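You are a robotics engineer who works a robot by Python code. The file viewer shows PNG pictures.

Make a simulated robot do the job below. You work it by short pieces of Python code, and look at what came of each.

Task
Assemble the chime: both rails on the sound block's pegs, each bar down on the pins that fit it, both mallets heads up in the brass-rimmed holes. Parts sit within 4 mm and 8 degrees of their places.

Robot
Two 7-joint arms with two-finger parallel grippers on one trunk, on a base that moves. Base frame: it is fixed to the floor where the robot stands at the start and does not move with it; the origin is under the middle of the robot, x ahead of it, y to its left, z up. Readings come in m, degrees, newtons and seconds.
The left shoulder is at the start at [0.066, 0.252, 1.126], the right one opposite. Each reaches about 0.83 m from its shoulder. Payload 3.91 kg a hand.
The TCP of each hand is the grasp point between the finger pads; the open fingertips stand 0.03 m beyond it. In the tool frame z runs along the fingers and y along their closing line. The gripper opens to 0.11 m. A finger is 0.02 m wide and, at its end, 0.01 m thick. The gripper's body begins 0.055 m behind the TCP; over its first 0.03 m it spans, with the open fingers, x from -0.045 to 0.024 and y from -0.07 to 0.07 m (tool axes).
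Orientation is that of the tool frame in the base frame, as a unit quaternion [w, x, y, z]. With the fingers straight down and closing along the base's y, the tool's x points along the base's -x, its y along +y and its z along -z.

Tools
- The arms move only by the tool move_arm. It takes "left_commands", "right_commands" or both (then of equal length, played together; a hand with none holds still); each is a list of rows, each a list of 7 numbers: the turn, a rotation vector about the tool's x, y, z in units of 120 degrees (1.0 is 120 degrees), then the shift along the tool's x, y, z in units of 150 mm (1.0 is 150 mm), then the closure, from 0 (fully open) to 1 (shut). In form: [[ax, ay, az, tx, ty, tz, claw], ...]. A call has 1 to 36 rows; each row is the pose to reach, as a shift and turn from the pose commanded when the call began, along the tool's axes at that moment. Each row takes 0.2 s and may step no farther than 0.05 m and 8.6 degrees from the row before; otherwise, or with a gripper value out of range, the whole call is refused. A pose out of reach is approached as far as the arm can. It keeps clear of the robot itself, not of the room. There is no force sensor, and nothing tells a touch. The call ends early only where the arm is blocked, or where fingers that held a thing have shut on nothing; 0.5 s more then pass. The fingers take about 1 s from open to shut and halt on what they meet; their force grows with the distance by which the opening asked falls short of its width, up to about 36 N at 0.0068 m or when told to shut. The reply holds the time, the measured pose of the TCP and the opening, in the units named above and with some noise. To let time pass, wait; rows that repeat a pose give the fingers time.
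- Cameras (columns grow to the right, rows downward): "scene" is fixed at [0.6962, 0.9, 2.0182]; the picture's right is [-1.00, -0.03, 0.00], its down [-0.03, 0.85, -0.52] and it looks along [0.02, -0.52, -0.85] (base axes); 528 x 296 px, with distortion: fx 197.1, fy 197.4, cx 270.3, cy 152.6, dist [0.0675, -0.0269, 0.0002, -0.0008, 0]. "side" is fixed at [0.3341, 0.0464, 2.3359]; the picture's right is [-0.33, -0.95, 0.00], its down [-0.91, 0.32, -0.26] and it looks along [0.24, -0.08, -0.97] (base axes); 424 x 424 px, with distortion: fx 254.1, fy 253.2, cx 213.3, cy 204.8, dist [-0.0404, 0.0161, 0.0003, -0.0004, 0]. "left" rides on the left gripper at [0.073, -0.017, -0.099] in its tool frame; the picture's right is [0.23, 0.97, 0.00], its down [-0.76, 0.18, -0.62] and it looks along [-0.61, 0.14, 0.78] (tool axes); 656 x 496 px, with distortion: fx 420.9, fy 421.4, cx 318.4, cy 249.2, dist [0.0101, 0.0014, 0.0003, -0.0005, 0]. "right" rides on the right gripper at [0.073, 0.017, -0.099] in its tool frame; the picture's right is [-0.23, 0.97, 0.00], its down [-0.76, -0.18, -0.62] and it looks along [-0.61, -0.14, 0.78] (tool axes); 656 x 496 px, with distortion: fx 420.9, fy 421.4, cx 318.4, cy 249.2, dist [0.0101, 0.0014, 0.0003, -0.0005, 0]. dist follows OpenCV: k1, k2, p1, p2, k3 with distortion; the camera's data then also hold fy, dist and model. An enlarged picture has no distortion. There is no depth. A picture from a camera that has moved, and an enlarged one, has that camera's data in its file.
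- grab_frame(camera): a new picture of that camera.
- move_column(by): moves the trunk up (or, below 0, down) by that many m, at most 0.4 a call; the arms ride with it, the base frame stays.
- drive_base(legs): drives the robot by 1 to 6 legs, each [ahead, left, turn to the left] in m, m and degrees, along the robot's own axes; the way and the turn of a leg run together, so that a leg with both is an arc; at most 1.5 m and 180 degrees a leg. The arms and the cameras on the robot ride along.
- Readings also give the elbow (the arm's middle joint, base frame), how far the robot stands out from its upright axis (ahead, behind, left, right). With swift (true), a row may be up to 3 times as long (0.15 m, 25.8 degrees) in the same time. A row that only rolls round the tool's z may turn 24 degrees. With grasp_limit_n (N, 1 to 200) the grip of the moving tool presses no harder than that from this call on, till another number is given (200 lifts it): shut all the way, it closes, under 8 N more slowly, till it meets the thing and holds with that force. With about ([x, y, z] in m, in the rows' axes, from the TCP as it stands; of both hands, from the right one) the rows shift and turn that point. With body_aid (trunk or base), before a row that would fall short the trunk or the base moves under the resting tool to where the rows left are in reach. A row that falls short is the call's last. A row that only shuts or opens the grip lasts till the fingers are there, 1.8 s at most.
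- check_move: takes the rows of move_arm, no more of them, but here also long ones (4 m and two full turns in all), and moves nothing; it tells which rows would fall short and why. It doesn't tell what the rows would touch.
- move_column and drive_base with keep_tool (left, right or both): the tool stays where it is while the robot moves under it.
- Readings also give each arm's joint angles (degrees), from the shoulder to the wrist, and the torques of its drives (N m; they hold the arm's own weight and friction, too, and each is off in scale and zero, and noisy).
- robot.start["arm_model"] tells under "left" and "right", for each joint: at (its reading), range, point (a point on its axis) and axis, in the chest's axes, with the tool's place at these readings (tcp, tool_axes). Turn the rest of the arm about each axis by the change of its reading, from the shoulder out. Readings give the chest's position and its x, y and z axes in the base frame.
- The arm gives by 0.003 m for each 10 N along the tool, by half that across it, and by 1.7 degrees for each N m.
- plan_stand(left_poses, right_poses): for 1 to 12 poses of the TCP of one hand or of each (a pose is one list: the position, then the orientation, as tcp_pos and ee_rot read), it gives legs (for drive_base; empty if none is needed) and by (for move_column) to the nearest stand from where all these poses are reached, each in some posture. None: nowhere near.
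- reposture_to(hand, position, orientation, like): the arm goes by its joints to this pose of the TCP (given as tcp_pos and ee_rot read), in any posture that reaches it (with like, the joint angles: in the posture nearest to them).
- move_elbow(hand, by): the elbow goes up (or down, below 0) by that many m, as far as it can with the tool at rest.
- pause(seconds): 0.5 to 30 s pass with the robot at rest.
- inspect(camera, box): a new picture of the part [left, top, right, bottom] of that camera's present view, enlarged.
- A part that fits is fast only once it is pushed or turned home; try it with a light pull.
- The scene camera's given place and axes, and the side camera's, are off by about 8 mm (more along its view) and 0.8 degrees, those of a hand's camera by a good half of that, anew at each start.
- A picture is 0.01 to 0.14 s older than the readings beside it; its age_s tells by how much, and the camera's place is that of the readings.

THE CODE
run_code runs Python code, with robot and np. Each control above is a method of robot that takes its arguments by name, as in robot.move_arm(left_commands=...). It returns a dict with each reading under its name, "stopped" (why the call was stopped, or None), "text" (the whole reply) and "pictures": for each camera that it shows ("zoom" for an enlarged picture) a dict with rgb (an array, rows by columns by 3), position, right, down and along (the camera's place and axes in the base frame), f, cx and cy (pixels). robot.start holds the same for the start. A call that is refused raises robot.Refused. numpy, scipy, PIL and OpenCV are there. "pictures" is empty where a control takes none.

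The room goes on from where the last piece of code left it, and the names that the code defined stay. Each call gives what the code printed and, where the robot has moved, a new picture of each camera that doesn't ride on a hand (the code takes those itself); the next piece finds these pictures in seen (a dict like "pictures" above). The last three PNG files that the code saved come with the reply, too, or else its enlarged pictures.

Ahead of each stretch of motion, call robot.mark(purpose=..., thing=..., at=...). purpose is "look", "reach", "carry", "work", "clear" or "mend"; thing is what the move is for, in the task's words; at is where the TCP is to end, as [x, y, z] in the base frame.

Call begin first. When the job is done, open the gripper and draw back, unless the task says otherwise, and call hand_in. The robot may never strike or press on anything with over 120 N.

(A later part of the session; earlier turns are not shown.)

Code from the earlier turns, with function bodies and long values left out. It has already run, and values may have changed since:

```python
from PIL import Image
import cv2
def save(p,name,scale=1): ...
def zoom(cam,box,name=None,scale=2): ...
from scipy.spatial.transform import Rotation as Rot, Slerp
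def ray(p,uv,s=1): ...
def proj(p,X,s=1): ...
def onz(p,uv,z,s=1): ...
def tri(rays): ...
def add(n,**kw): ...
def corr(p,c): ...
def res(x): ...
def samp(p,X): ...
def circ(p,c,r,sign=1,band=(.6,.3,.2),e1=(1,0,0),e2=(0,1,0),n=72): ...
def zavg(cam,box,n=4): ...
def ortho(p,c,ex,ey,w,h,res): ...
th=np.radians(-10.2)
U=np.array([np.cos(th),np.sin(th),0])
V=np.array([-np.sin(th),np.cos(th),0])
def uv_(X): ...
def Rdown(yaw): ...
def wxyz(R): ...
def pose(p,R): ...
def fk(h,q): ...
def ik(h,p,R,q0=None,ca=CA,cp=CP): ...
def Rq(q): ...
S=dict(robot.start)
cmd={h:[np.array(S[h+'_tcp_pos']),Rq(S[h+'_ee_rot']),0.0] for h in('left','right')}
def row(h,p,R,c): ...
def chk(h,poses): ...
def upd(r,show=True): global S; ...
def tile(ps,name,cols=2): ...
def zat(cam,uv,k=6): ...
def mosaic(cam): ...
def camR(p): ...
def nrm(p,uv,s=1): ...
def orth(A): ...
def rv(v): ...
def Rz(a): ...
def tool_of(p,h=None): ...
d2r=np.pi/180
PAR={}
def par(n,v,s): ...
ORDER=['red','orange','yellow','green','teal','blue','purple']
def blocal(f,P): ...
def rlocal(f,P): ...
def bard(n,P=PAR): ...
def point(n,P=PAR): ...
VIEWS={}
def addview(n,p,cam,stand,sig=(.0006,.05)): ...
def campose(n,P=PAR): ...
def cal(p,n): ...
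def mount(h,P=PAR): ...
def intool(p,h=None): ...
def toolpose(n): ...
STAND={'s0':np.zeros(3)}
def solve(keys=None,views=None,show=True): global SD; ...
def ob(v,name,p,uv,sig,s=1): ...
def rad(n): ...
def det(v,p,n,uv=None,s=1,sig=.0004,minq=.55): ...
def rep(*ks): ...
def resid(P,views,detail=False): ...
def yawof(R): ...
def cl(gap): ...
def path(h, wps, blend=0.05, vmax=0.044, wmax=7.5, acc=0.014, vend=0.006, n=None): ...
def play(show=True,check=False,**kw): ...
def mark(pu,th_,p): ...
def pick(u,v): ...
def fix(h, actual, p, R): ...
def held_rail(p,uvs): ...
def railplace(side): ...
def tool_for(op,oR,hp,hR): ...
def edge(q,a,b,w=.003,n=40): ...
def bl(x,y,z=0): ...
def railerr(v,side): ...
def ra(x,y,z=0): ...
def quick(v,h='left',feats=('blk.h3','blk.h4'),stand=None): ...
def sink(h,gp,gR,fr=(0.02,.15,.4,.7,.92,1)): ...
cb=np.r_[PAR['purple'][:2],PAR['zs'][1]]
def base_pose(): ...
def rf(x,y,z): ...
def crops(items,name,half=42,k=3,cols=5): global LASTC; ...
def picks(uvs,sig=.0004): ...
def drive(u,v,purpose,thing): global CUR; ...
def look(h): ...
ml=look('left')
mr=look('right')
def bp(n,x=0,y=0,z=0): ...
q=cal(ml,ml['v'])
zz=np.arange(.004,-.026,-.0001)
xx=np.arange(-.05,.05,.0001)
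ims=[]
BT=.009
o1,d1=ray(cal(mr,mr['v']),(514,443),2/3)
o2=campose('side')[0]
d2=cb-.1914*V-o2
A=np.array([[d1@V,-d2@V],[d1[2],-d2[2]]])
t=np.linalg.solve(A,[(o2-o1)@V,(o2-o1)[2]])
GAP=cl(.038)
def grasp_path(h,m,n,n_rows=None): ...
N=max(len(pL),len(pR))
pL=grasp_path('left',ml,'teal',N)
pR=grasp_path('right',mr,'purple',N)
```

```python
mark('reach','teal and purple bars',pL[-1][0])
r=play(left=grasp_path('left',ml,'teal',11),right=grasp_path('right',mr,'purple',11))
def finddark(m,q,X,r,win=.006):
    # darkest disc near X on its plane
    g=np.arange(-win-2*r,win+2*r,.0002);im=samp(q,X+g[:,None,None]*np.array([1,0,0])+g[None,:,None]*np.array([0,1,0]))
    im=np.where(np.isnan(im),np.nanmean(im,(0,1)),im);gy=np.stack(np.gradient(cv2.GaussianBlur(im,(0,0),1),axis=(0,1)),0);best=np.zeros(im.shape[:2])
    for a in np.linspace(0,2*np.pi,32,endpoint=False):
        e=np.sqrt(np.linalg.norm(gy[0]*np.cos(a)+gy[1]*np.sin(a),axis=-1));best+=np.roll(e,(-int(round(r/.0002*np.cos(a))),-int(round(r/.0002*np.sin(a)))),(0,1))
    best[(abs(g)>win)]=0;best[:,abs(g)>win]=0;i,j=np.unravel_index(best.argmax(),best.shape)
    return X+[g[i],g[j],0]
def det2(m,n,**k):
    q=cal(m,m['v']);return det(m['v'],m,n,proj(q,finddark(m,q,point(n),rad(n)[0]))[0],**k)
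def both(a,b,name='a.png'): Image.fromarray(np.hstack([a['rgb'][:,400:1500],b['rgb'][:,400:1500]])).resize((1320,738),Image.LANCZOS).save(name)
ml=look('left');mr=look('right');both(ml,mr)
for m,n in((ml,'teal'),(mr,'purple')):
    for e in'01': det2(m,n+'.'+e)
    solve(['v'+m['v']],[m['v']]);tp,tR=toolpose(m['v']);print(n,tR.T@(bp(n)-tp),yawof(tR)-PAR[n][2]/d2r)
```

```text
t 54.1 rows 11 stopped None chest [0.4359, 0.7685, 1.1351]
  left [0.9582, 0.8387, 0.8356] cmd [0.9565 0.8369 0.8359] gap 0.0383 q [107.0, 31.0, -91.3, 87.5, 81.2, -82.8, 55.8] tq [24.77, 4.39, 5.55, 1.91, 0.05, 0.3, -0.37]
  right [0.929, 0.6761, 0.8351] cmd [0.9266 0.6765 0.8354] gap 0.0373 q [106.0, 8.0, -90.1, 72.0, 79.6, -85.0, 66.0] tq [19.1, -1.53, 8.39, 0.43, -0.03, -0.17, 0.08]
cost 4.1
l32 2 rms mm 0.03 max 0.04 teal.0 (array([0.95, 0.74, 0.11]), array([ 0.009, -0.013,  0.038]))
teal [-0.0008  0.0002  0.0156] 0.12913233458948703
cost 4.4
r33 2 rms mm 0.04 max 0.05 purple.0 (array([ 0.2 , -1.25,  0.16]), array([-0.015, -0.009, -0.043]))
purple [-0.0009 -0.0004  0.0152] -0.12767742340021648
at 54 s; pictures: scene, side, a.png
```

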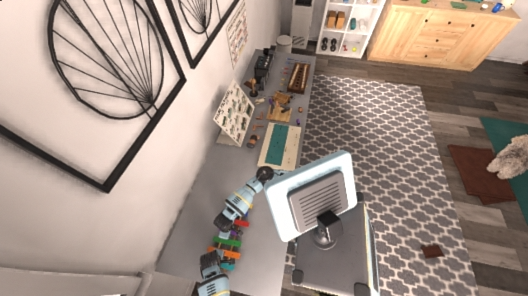

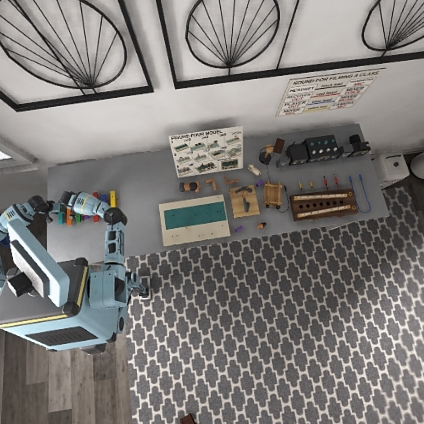

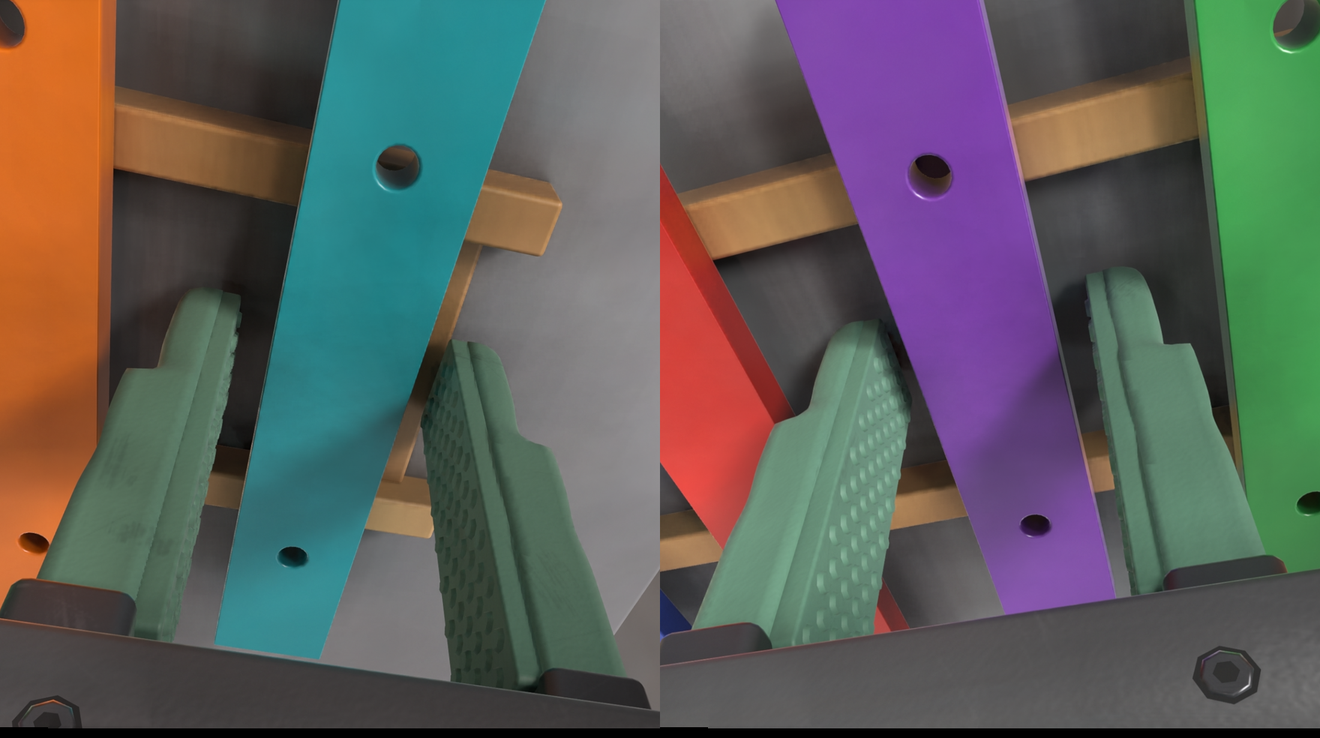

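```python
def shut(*hs): return play(**{h:[(cmd[h][0],cmd[h][1],1.)] for h in hs})
def two(wl,wr,**k):
    N=max(len(path('left',wl,**k)),len(path('right',wr,**k)));return dict(left=path('left',wl,n=N,**k),right=path('right',wr,n=N,**k))
BY=PAR['blk'][3]/d2r
def liftwp(h,y,x=.42): return [(cmd[h][0]+[0,0,.07],cmd[h][1],cmd[h][2]),(rf(x,y,1.02),Rdown(base_pose()[1]/d2r+BY+10.2),cmd[h][2])]
shut('left','right')
mark('carry','teal and purple bars',bl(0,-.042,.045))
r=play(**two(liftwp('left',-.04),liftwp('right',-.21),blend=.035))
def held_bar(m,n,z0=.0155):
    q=intool(m);d=bard(n);o=[]
    for s in(-1,1):
        X=finddark(m,q,np.array([s*d/2,0,z0]),.0031,.005);c=circ(q,X,.0031,0,band=(.4,.25,.2));o.append(c)
    a,b=o[0][0],o[1][0];k=d/np.linalg.norm(a-b);cp=q['position'];a=cp+(a-cp)*k;b=cp+(b-cp)*k
    ex=(a-b)/d;ez=np.array([0,0,-1.]);print(n,'in hand',(a+b)/2,'yaw %.2f'%(ex[1]/d2r),'r',round(o[0][1]*k,5),round(o[1][1]*k,5),'q',o[0][2],o[1][2])
    return (a+b)/2,np.c_[ex,np.cross(ez,ex),ez]
ml=look('left');mr=look('right');both(ml,mr)
HB={'teal':held_bar(ml,'teal'),'purple':held_bar(mr,'purple')}
assert min(S['left_finger_gap'],S['right_finger_gap'])>.02
drive(.17,-.60,'carry','teal and purple bars')
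ml=look('left');mr=look('right');save(ml,'b.png',2/3);save(mr,'c.png',2/3)
HB={'teal':held_bar(ml,'teal'),'purple':held_bar(mr,'purple')}
```

```text
t 54.6 rows 1 stopped None chest [0.436, 0.7685, 1.1351]
  left [0.9582, 0.8388, 0.8355] cmd [0.9565 0.8369 0.8359] gap 0.0252 q [107.0, 31.1, -91.3, 87.6, 81.2, -82.8, 55.8] tq [25.12, 3.89, 5.3, 1.91, 0.03, 0.23, -0.33]
  right [0.9291, 0.6761, 0.8351] cmd [0.9266 0.6765 0.8354] gap 0.0248 q [106.1, 8.0, -90.1, 72.0, 79.6, -85.0, 66.0] tq [18.56, -1.42, 8.06, 0.4, -0.08, -0.15, 0.12]
t 57.2 rows 11 stopped None chest [0.4356, 0.7679, 1.137]
  left [0.794, 0.6667, 1.0222] cmd [0.7929 0.6653 1.02  ] gap 0.0251 q [123.5, 7.2, -81.9, 97.9, 97.1, -98.0, 89.4] tq [23.45, 4.69, 6.08, 0.47, 0.01, 0.29, -0.38]
  right [0.7667, 0.4964, 1.0206] cmd [0.7638 0.4978 1.02  ] gap 0.0248 q [120.0, 49.9, -77.3, 121.1, 99.1, -101.6, 74.8] tq [13.68, -1.23, 7.92, -1.53, -0.06, -0.22, 0.15]
teal in hand [-0.001   0.0001  0.0157] yaw 0.00 r 0.00317 0.00325 q 0.8472222222222222 0.9305555555555556
purple in hand [-0.0007 -0.0003  0.0152] yaw 0.18 r 0.00316 0.00326 q 0.8888888888888888 0.9722222222222222
leg [-0.0813 -1.4321] 0.0
left [0.4729, -0.7074, 1.0227] [ 0.4766 -0.7065  1.02  ] 0.0251
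right [0.4455, -0.8759, 1.0194] [ 0.4473 -0.8739  1.02  ] 0.0248
t 69.6 None [ 0.174  -0.5728  0.    ] -9.927656496424392
teal in hand [-0.0011  0.0001  0.0157] yaw -0.02 r 0.00315 0.00324 q 0.7638888888888888 0.8194444444444444
purple in hand [-0.0006 -0.0002  0.0151] yaw 0.10 r 0.00315 0.00323 q 0.8194444444444444 0.9027777777777778
at 70 s; pictures: scene, side, a.png, b.png, c.png
```

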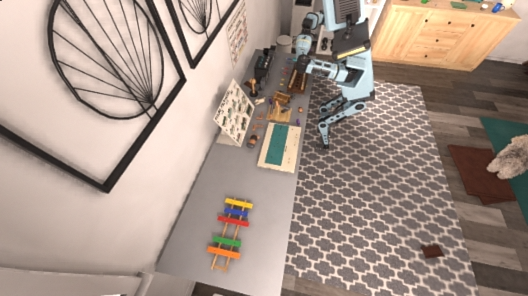

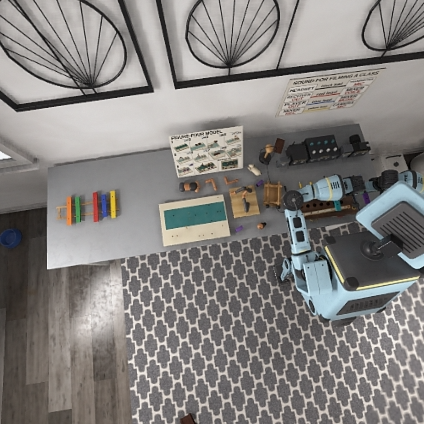

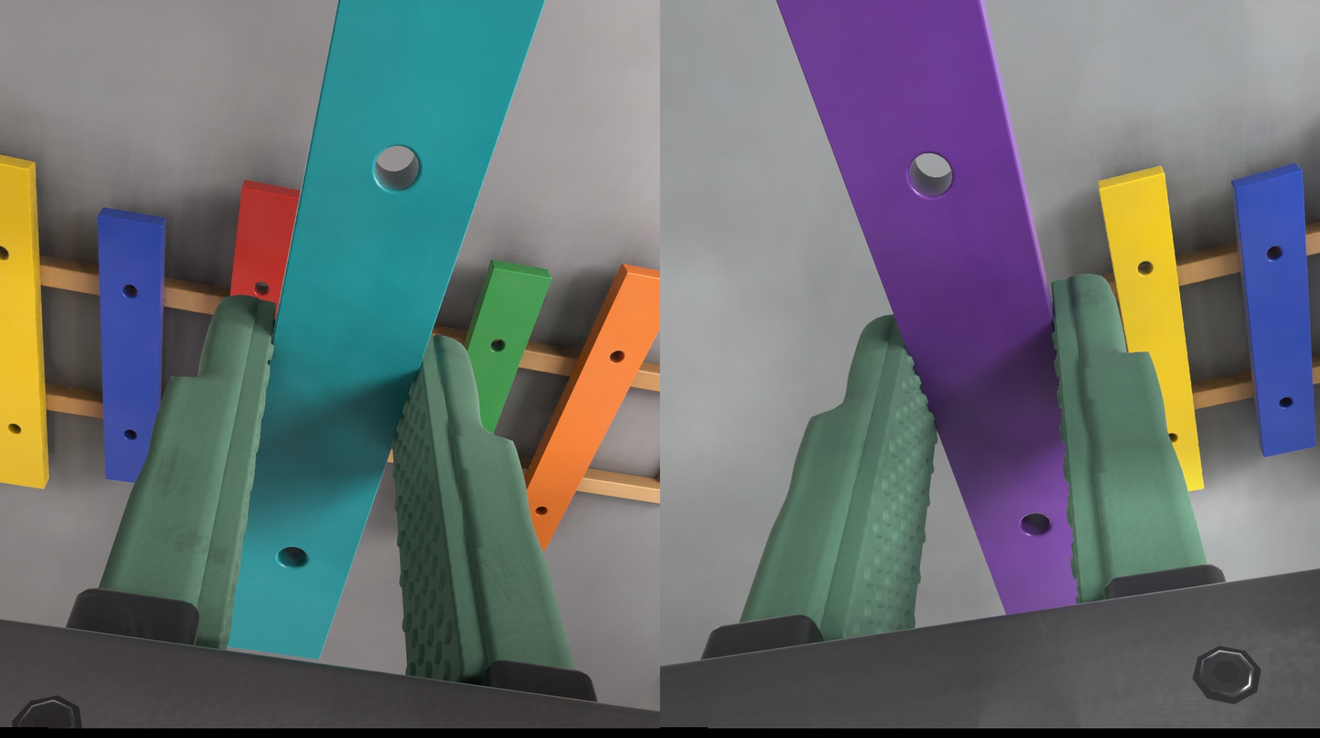

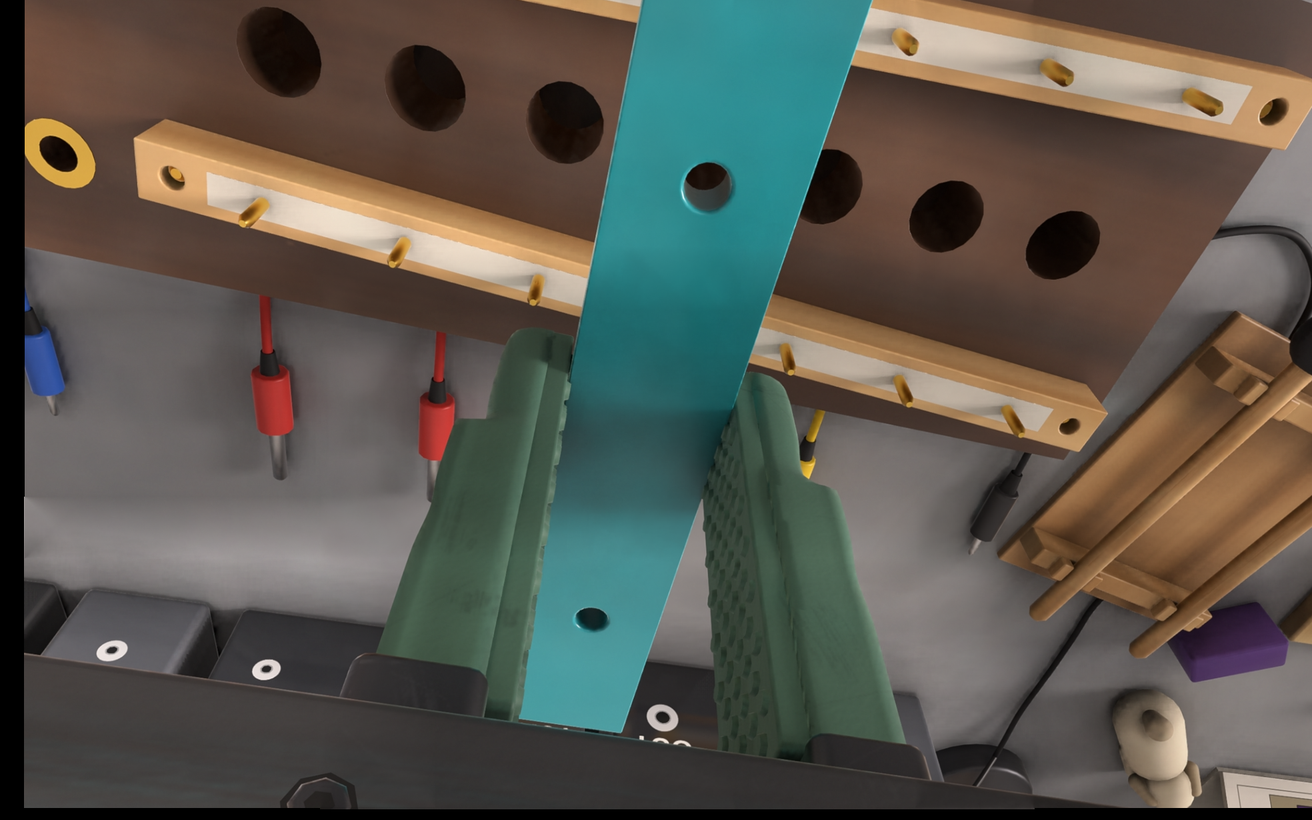

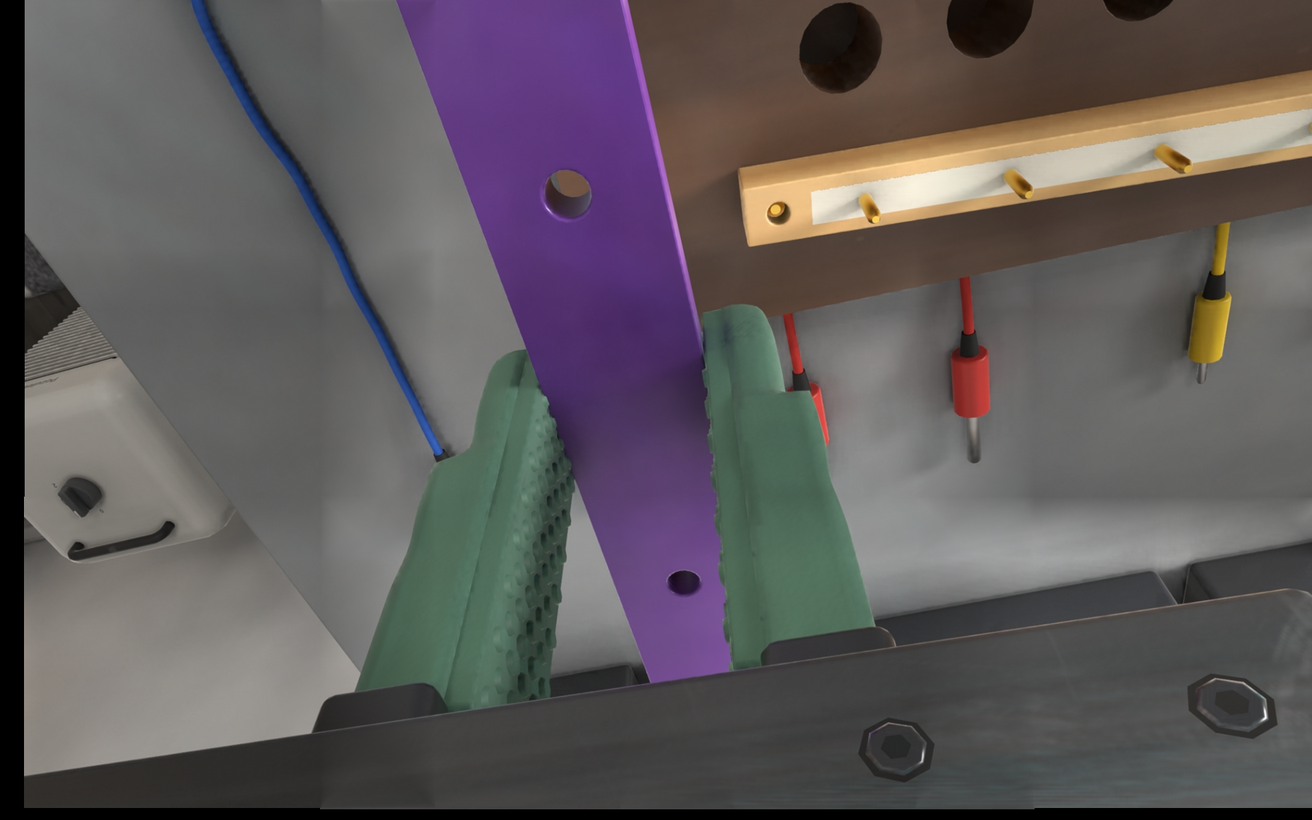

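```python
def localize(m,extra=(),stand=False,pins=True,holes=range(1,8)):
    v=m['v'];q=cal(m,v)
    def vis(n): u=proj(q,point(n))[0];return 40<u[0]<1960 and 8<u[1]<1100
    def tryd(n,sg,band,minq,maxd,sig=.0004):
        if not vis(n): return
        X=point(n);r=rad(n)[0];c=circ(q,X,r,sg,band=band)
        if c is not None and c[2]>=minq and abs(c[1]/r-1)<(.04 if r>.005 else .15) and np.linalg.norm(c[0]-X)<maxd: ob(v,n,q,proj(q,c[0])[0],sig)
    for i in holes: tryd('blk.h%d'%i,1,(.6,.3,.15),.7,.007)
    for n in('blk.bF','blk.bN'): tryd(n,-1,(.35,.25,.15),.7,.005)
    ks=['v'+v]+([CUR] if stand else []);vs=[k for k in VIEWS if VIEWS[k]['stand']==CUR] if stand else [v]
    if VIEWS[v]['obs']: solve(ks,vs,show=False);q=cal(m,v)
    if pins:
        for n in['r%s.p%d'%(s,i) for s in'FN' for i in range(1,8)]: tryd(n,0,(.5,.3,.2),.55,.0008,.0006)
    if VIEWS[v]['obs']: solve(ks,vs,show=False)
    resid(PAR,[v],True);print('   ',list(VIEWS[v]['obs']))
localize(ml,stand=True);localize(mr,stand=True)
solve(show=False);rep(CUR,'rF','rN','barshape')
def slot(n):
    i=ORDER.index(n)+1;a,b=point('rF.p%d'%i),point('rN.p%d'%i);d=a-b
    return np.r_[((a+b)/2)[:2],(PAR['rF'][2]+PAR['rN'][2])/2+BT],Rz(np.arctan2(d[1],d[0]))
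for n in ORDER: i=ORDER.index(n)+1;print(n,np.linalg.norm(point('rF.p%d'%i)-point('rN.p%d'%i)),bard(n))
def barerr(m,n):
    tp,tR=toolpose(m['v']);hp,hR=HB[n];i=ORDER.index(n)+1;E=[]
    for s,k in(('F',1),('N',-1)):
        X=tp+tR@(hp+hR@np.array([k*bard(n)/2,0,-BT]));E.append(Rz(PAR['blk'][3]).T@(X-point('r%s.p%d'%(s,i)))*1000)
    print(n,'hole bottom - pin tip mm: far',E[0].round(2),'near',E[1].round(2));return np.array(E)
def barcmd(m,n,dz):
    op,oR=slot(n);return fix(m['cam'],toolpose(m['v']),*tool_for(op+[0,0,dz],oR,*HB[n]))
gp,gR=barcmd(ml,'teal',.020)
rp=cmd['right'][0]+((gp-cmd['left'][0])@V)*V
mark('carry','teal bar',gp-[0,0,.02])
r=play(**two([(gp+[0,0,.04],gR,1),(gp,gR,1)],[(rp-[0,0,.06],cmd['right'][1],1)]))
ml=look('left');localize(ml);HB['teal']=held_bar(ml,'teal');barerr(ml,'teal');save(ml,'a.png',2/3)
```

```text
l36 16 rms mm 0.18 max 0.34 rN.p3 (array([-0.03, -0.01,  0.03]), array([-0.017,  0.091,  0.002]))
    ['blk.h1', 'blk.h2', 'blk.h3', 'blk.h5', 'blk.h6', 'blk.h7', 'blk.bF', 'rF.p1', 'rF.p2', 'rF.p3', 'rF.p5', 'rF.p6', 'rF.p7', 'rN.p1', 'rN.p2', 'rN.p3']
r37 4 rms mm 0.06 max 0.08 rF.p7 (array([ 1.33, -0.35,  0.04]), array([-0.022, -0.037,  0.008]))
    ['blk.h7', 'rF.p5', 'rF.p6', 'rF.p7']
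s3 [-0.00016, -0.00077, 0.00092] +- [0.0006 0.0006 0.0009]
rF [0.51964, -0.70227, 0.86714, -0.27628] +- [0.0002 0.0002 0.0002 0.0009]
rN [0.43127, -0.68353, 0.86711, -0.15567] +- [0.0002 0.0002 0.0002 0.0011]
barshape [0.08963, 0.00495] +- [0.0002 0.    ]
red 0.10550062761078521 0.10448747156251956
orange 0.10044209624784378 0.09953647690885152
yellow 0.09538357522965736 0.09458548225518347
green 0.09032506629425381 0.08963448760151543
teal 0.085266571592096 0.0846834929478474
blue 0.08020809381613411 0.07973249829417935
purple 0.07514963638438013 0.07478150364051131
t 71.3 rows 6 stopped None chest [0.1145, -0.6067, 1.137]
  left [0.4652, -0.7342, 0.9111] cmd [ 0.4699 -0.7315  0.9099] gap 0.0251 q [114.2, 3.4, -91.0, 95.7, 86.5, -89.2, 90.1] tq [23.06, 2.57, 6.06, 1.21, 0.02, 0.24, -0.32]
  right [0.4382, -0.9027, 0.9595] cmd [ 0.4427 -0.8994  0.96  ] gap 0.0248 q [112.9, 55.3, -80.3, 123.7, 91.2, -96.4, 70.7] tq [12.79, 0.8, 8.85, -0.65, -0.15, -0.12, 0.02]
l38 14 rms mm 0.06 max 0.11 rN.p7 (array([ 0.46,  0.51, -0.43]), array([ 0.   ,  0.022, -0.03 ]))
    ['blk.h2', 'blk.h3', 'blk.h4', 'blk.h6', 'blk.h7', 'rF.p1', 'rF.p2', 'rF.p3', 'rF.p6', 'rF.p7', 'rN.p3', 'rN.p4', 'rN.p6', 'rN.p7']
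teal in hand [-0.0008  0.0001  0.0154] yaw -0.01 r 0.00315 0.00318 q 0.7777777777777778 0.8472222222222222
teal hole bottom - pin tip mm: far [-0.32 -1.36  2.77] near [ 0.26 -1.06  2.86]
at 71 s; pictures: scene, side, a.png
```

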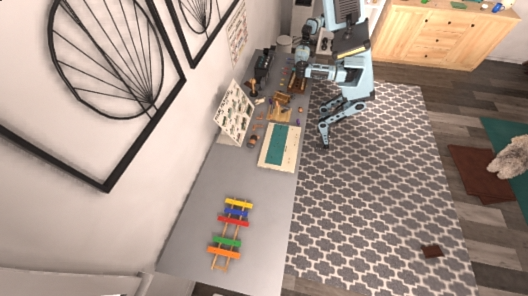

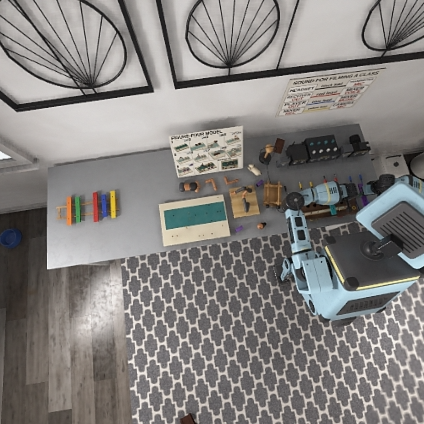

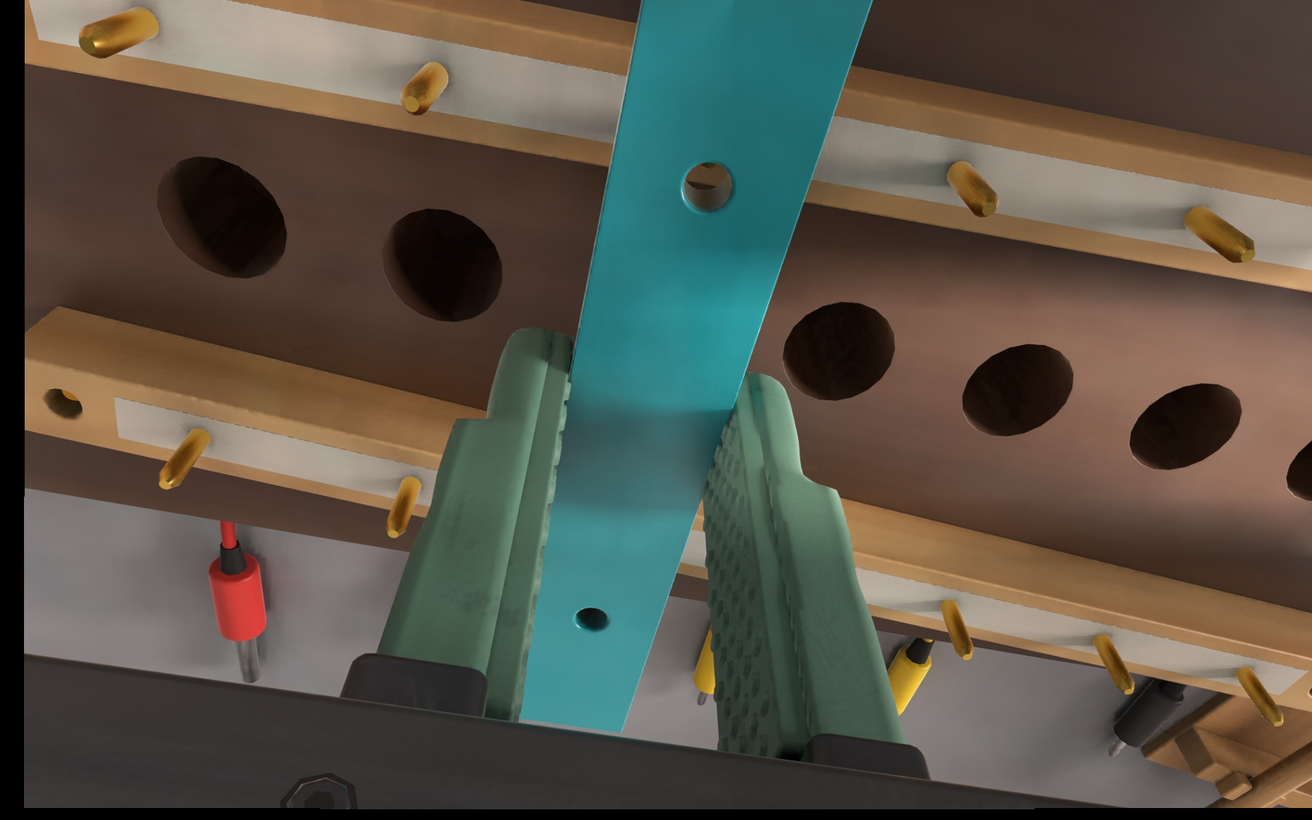

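```python
par('barshape',[.0899,.005],[.0001,.00002])
def seatcmd(m,n,gain=.7,dz=-.002):
    h=m['cam'];gp,gR=barcmd(m,n,dz);p0,R0,_=cmd[h];gp[:2]=p0[:2]+gain*(gp[:2]-p0[:2])
    gR=Slerp([0,1],Rot.concatenate([R0,gR]))(.5);return sink(h,gp,gR)
ps=seatcmd(ml,'teal');mark('work','teal bar onto its pins',ps[-1][0])
r=play(left=ps)
ml=look('left');localize(ml);barerr(ml,'teal');save(ml,'a.png',2/3)
```

```text
t 72.6 rows 6 stopped None chest [0.1144, -0.6067, 1.137]
  left [0.4661, -0.7313, 0.8929] cmd [ 0.4701 -0.7307  0.8889] gap 0.0251 q [112.4, 3.7, -92.3, 95.7, 84.6, -87.9, 90.3] tq [21.42, 2.62, 5.62, 0.81, -0.1, 0.28, -0.4]
l39 12 rms mm 0.06 max 0.11 rF.p7 (array([-0.23,  0.47,  0.65]), array([ 0.099, -0.009, -0.023]))
    ['blk.h2', 'blk.h3', 'blk.h4', 'blk.h6', 'blk.h7', 'rF.p3', 'rF.p5', 'rF.p6', 'rF.p7', 'rN.p4', 'rN.p5', 'rN.p6']
teal hole bottom - pin tip mm: far [ -0.5    1.04 -16.07] near [ -0.13   0.68 -15.9 ]
at 73 s; pictures: scene, side, a.png
```

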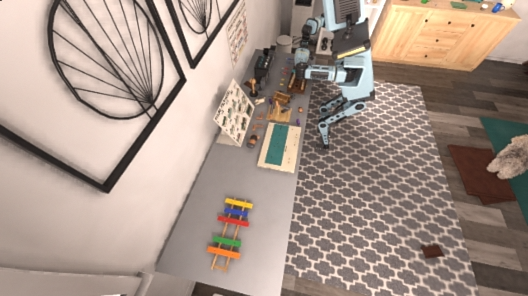

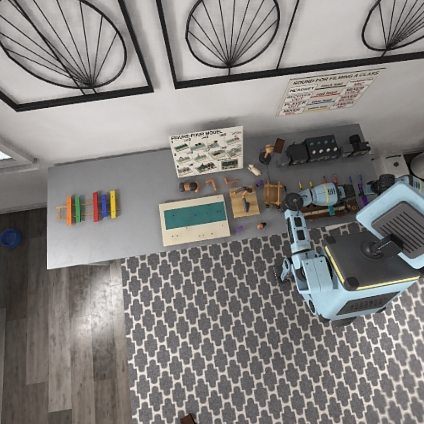

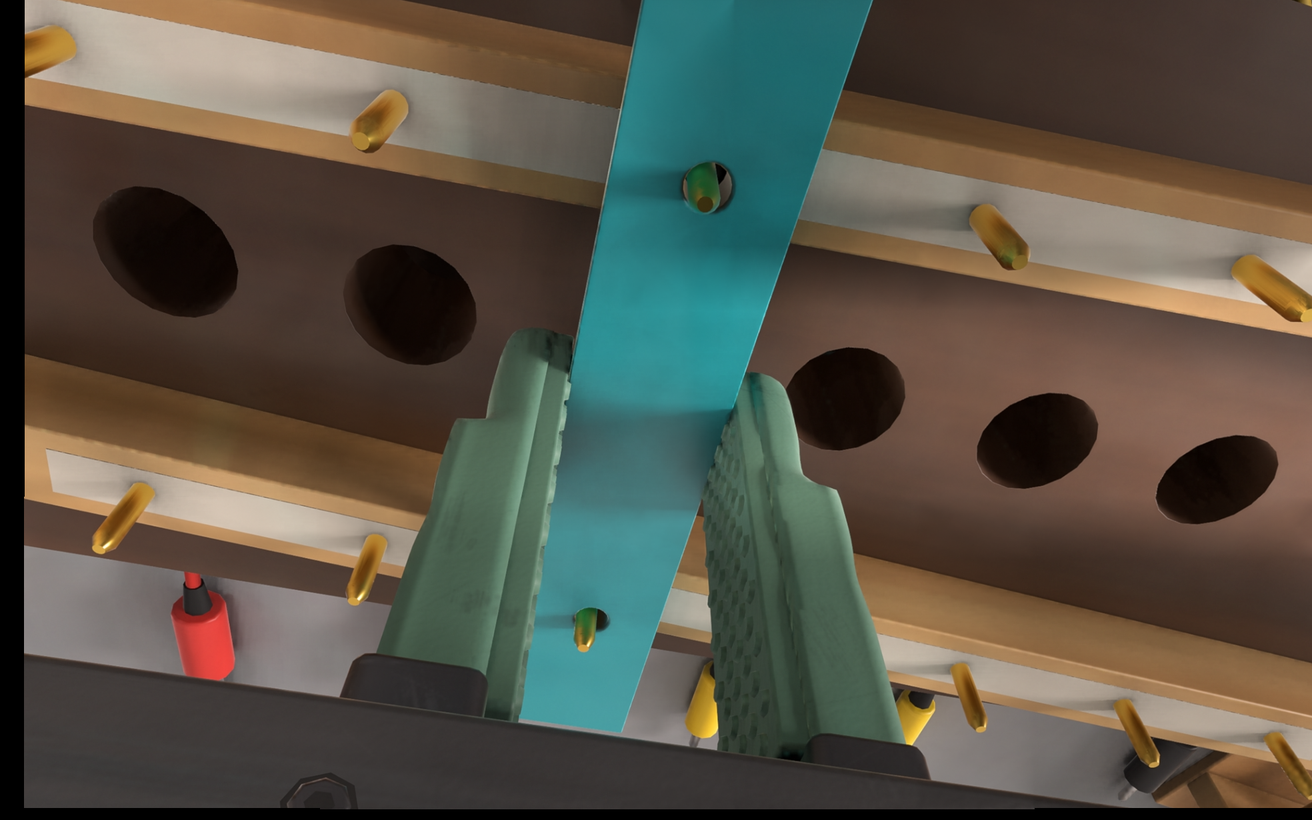

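```python
mr=look('right');localize(mr);HB['purple']=held_bar(mr,'purple')
gp,gR=barcmd(mr,'purple',.020)
p0,R0,_=cmd['left'];sh=(gp-cmd['right'][0])@V
mark('clear','teal bar',p0+[0,0,.05])
r=play(left=[(p0,R0,GAP)])
pL=path('left',[(p0+[0,0,.05],R0,GAP),(np.r_[(p0+(sh+.03)*V)[:2],1.02],Rdown(base_pose()[1]/d2r),GAP)],blend=.022)
pR=[tuple(cmd['right'])]*2+path('right',[(gp+[0,0,.03],gR,1),(gp,gR,1)],n=len(pL)-1)
print([round(float((a[0]-b[0])@V),3) for a,b in zip(pL+pL[-1:],pR)])
mark('carry','purple bar',gp-[0,0,.02])
r=play(left=pL,right=pR)
mr=look('right');localize(mr);HB['purple']=held_bar(mr,'purple');barerr(mr,'purple');save(mr,'a.png',2/3)
```

```text
r40 4 rms mm 0.08 max 0.11 blk.bF (array([0.26, 1.07, 0.57]), array([ 0.058,  0.   , -0.054]))
    ['blk.h7', 'blk.bF', 'rF.p6', 'rF.p7']
purple in hand [-0.0007 -0.0003  0.0152] yaw 0.03 r 0.00317 0.00321 q 0.8333333333333334 0.8888888888888888
t 73.2 rows 1 stopped None chest [0.1145, -0.6068, 1.137]
  left [0.466, -0.7336, 0.8928] cmd [ 0.4701 -0.7307  0.8889] gap 0.0382 q [112.3, 3.7, -92.3, 95.6, 84.5, -87.8, 90.3] tq [22.35, 2.3, 5.88, 1.62, 0.02, 0.23, -0.36]
[0.171, 0.171, 0.177, 0.192, 0.194, 0.19, 0.194, 0.201, 0.201]
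t 75.3 rows 9 stopped None chest [0.1145, -0.6067, 1.1371]
  left [0.4862, -0.6155, 1.0221] cmd [ 0.4908 -0.6156  1.02  ] gap 0.0382 q [122.5, 23.0, -80.3, 111.2, 98.4, -99.1, 89.0] tq [22.09, 2.63, 5.24, -0.11, 0.04, 0.23, -0.38]
  right [0.4485, -0.814, 0.912] cmd [ 0.4517 -0.8127  0.9112] gap 0.0248 q [109.1, 40.7, -85.1, 121.7, 84.3, -92.9, 82.5] tq [14.8, 0.62, 8.96, 0.52, -0.15, -0.07, 0.08]
r41 6 rms mm 0.11 max 0.20 rN.p6 (array([0.94, 0.38, 0.53]), array([ 0.002,  0.038, -0.101]))
    ['blk.h6', 'blk.bF', 'blk.bN', 'rF.p5', 'rF.p6', 'rN.p6']
purple in hand [-0.0007 -0.0003  0.0152] yaw 0.10 r 0.00314 0.00322 q 0.7916666666666666 0.8472222222222222
purple hole bottom - pin tip mm: far [0.03 0.31 4.32] near [0.28 0.25 4.67]
at 75 s; pictures: scene, side, a.png
```

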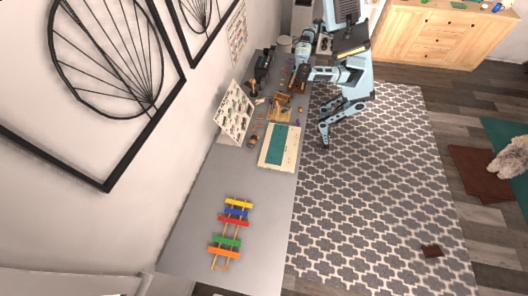

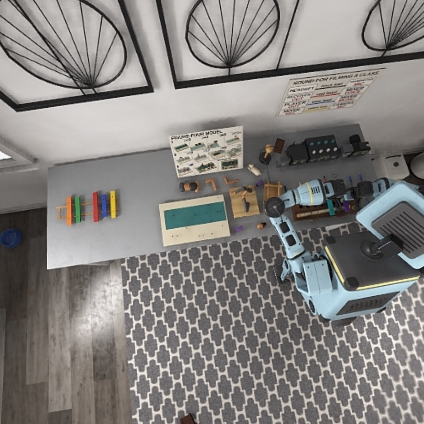

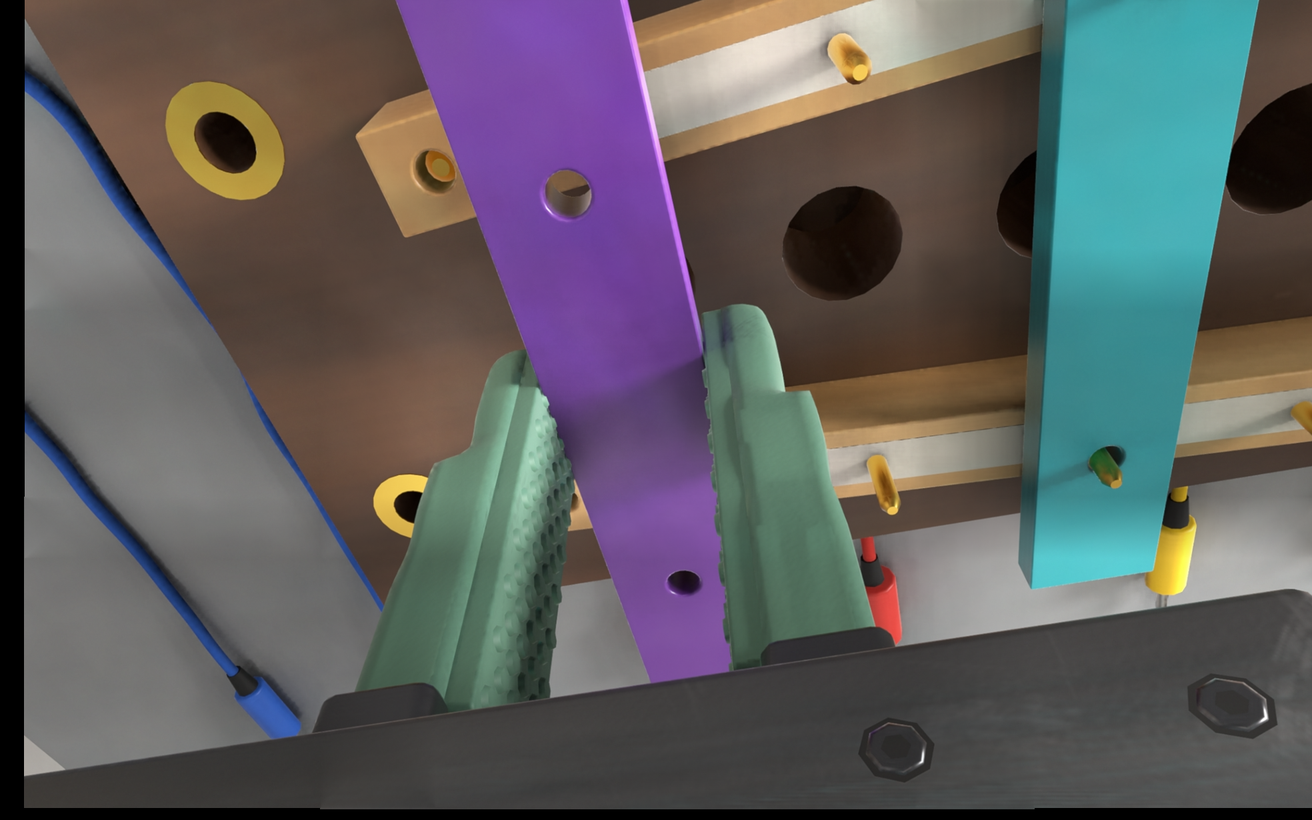

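```python
ps=seatcmd(mr,'purple');mark('work','purple bar onto its pins',ps[-1][0])
r=play(right=ps)
mr=look('right');localize(mr);barerr(mr,'purple');save(mr,'a.png',2/3)
mlm=look('left');localize(mlm);save(mlm,'b.png',2/3)
```

```text
t 76.7 rows 6 stopped None chest [0.1137, -0.605, 1.1357]
  right [0.4494, -0.8159, 0.8909] cmd [ 0.4515 -0.8128  0.8885] gap 0.0248 q [106.8, 40.7, -86.4, 121.2, 81.2, -91.2, 82.1] tq [12.19, -0.45, 7.27, 0.25, -0.27, 0.1, 0.09]
r42 7 rms mm 0.15 max 0.24 rN.p7 (array([-1.34, -1.77,  0.7 ]), array([-0.027, -0.168, -0.043]))
    ['blk.h6', 'blk.bN', 'rF.p5', 'rF.p6', 'rF.p7', 'rN.p6', 'rN.p7']
purple hole bottom - pin tip mm: far [  0.97   0.34 -15.88] near [  1.22   0.2  -16.11]
l43 11 rms mm 0.06 max 0.13 rF.p6 (array([ 0.31, -0.07,  0.41]), array([ 0.01 , -0.031, -0.048]))
    ['blk.h1', 'blk.h2', 'blk.h3', 'blk.h4', 'rF.p1', 'rF.p2', 'rF.p4', 'rF.p5', 'rF.p6', 'rN.p1', 'rN.p2']
at 77 s; pictures: scene, side, a.png, b.png
```

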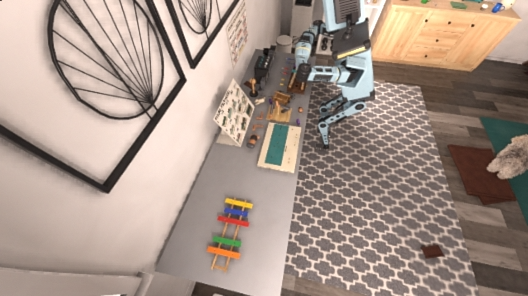

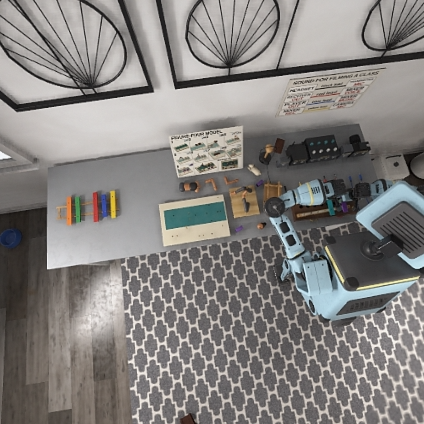

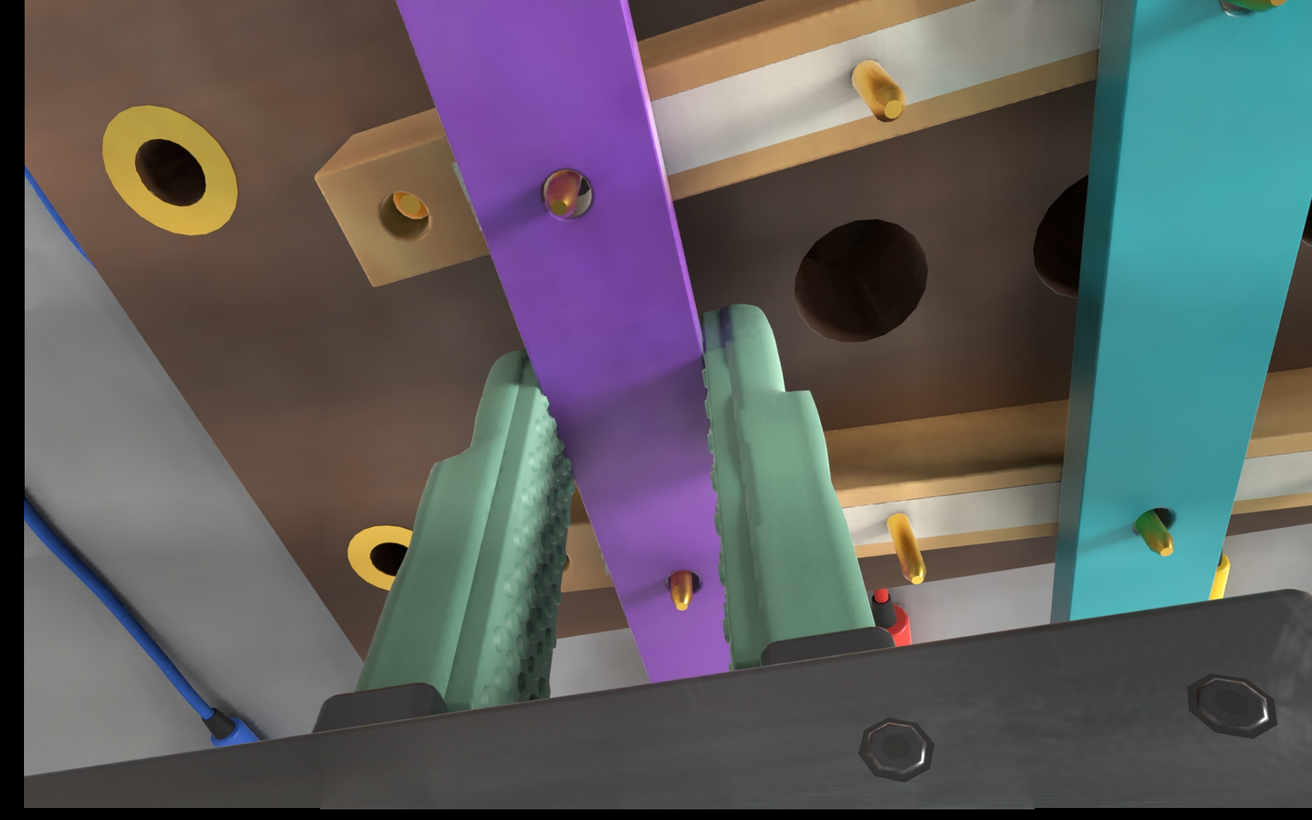

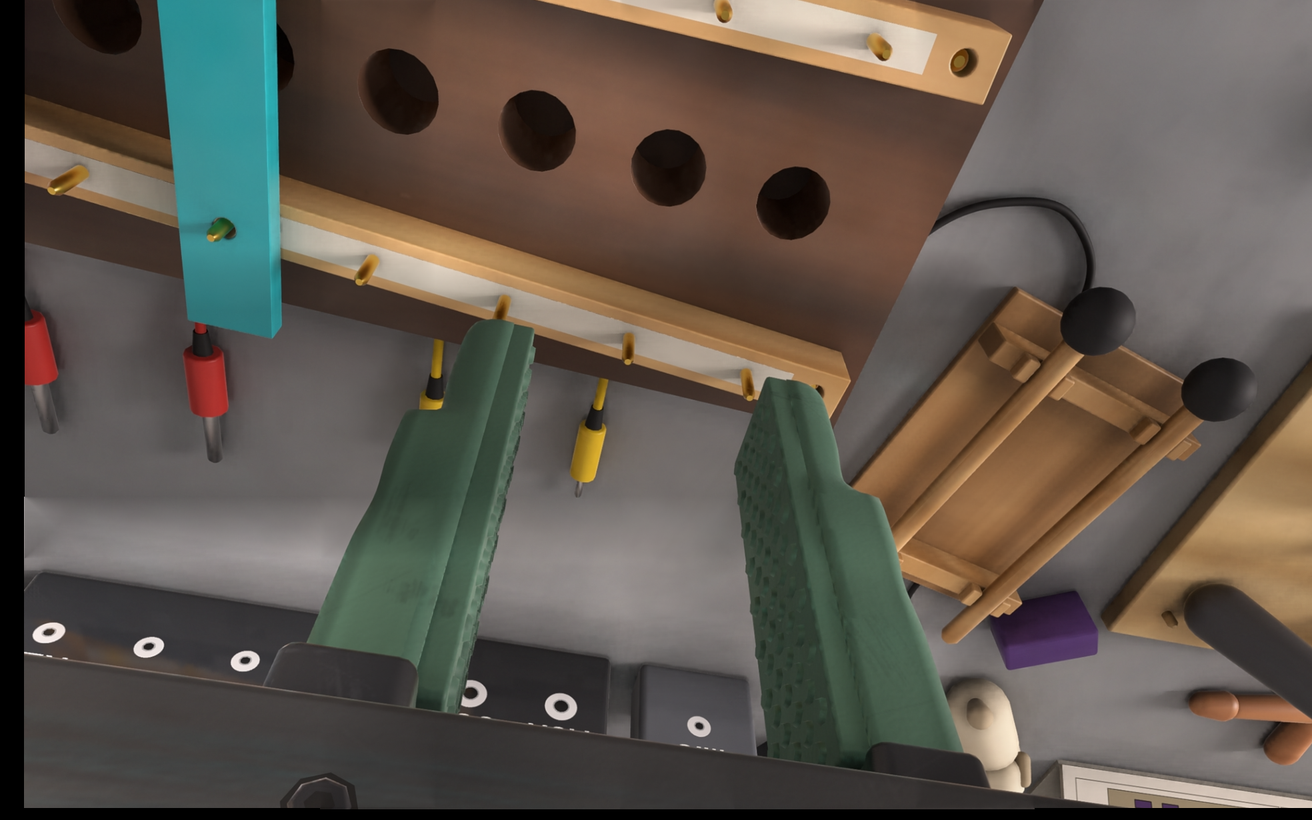

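```python
def release_up(hs,thing,gap=GAP):
    mark('clear',thing,np.r_[cmd[hs[0]][0][:2],1.02])
    d={}
    for h in hs:
        p0,R0,c0=cmd[h];cmd[h][2]=gap
        d[h]=[(p0,R0,gap)]+path(h,[(p0+[0,0,.045],R0,gap),(np.r_[p0[:2],1.02],Rdown(base_pose()[1]/d2r),GAP)],blend=.02)
    return play(**d)
release_up(['right'],'purple bar')
drive(.25,.745,'reach','orange and blue bars')
RACK=['orange','green','red','blue','yellow']
def locrack(m,stand=True):
    v=m['v'];q=cal(m,v);F_={}
    for n in[b+'.'+e for b in RACK for e in'01']:
        u=proj(q,point(n))[0]
        if not(70<u[0]<1930 and 30<u[1]<1050): continue
        c=circ(q,finddark(m,q,point(n),.0031,.006),.0031,1)
        if c is not None and c[2]>.72 and abs(c[1]/.0032-1)<.1: F_[n]=c[0]
    if F_:
        md=np.median([F_[n]-point(n) for n in F_],0)
        for n in F_:
            if np.linalg.norm(F_[n]-point(n)-md)<.001: ob(v,n,q,proj(q,F_[n])[0],.0004)
            else: print('off',n,F_[n]-point(n))
        solve(['v'+v]+([CUR] if stand else []),[k for k in VIEWS if VIEWS[k]['stand']==CUR],show=False)
    resid(PAR,[v],True);print('   ',list(VIEWS[v]['obs']))
ml=look('left');mr=look('right');locrack(ml);locrack(mr);rep(CUR)
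def full2(a,b,name='a.png'): Image.fromarray(np.hstack([a['rgb'],b['rgb']])).resize((1400,438),Image.LANCZOS).save(name)
full2(ml,mr)
```

```text
t 78.7 rows 7 stopped None chest [0.1141, -0.6051, 1.1354]
  right [0.4481, -0.8155, 1.02] cmd [ 0.4515 -0.8128  1.02  ] gap 0.038 q [119.4, 39.8, -76.6, 120.0, 98.7, -101.7, 81.9] tq [14.05, -0.89, 8.08, -1.4, -0.07, -0.16, 0.11]
leg [0.0821 1.3175] 0.0
left [0.8132, 0.6705, 1.0233] [0.8153 0.6716 1.02  ] 0.0382
right [0.7709, 0.4718, 1.02] [0.7708 0.4755 1.02  ] 0.038
t 90.5 None [0.2641 0.7626 0.    ] -11.44926690536446
l44 6 rms mm 0.09 max 0.14 yellow.0 (array([-0.05, -0.1 , -0.37]), array([ 0.002, -0.003,  0.003]))
    ['orange.1', 'green.1', 'red.1', 'blue.1', 'yellow.0', 'yellow.1']
r45 5 rms mm 0.13 max 0.18 red.1 (array([ 1.26, -0.35,  0.11]), array([-0.018, -0.077,  0.016]))
    ['red.0', 'red.1', 'blue.0', 'blue.1', 'yellow.1']
s4 [-0.00131, -0.00275, -1e-05] +- [0.0001 0.0003 0.0005]
at 90 s; pictures: scene, side, a.png
```

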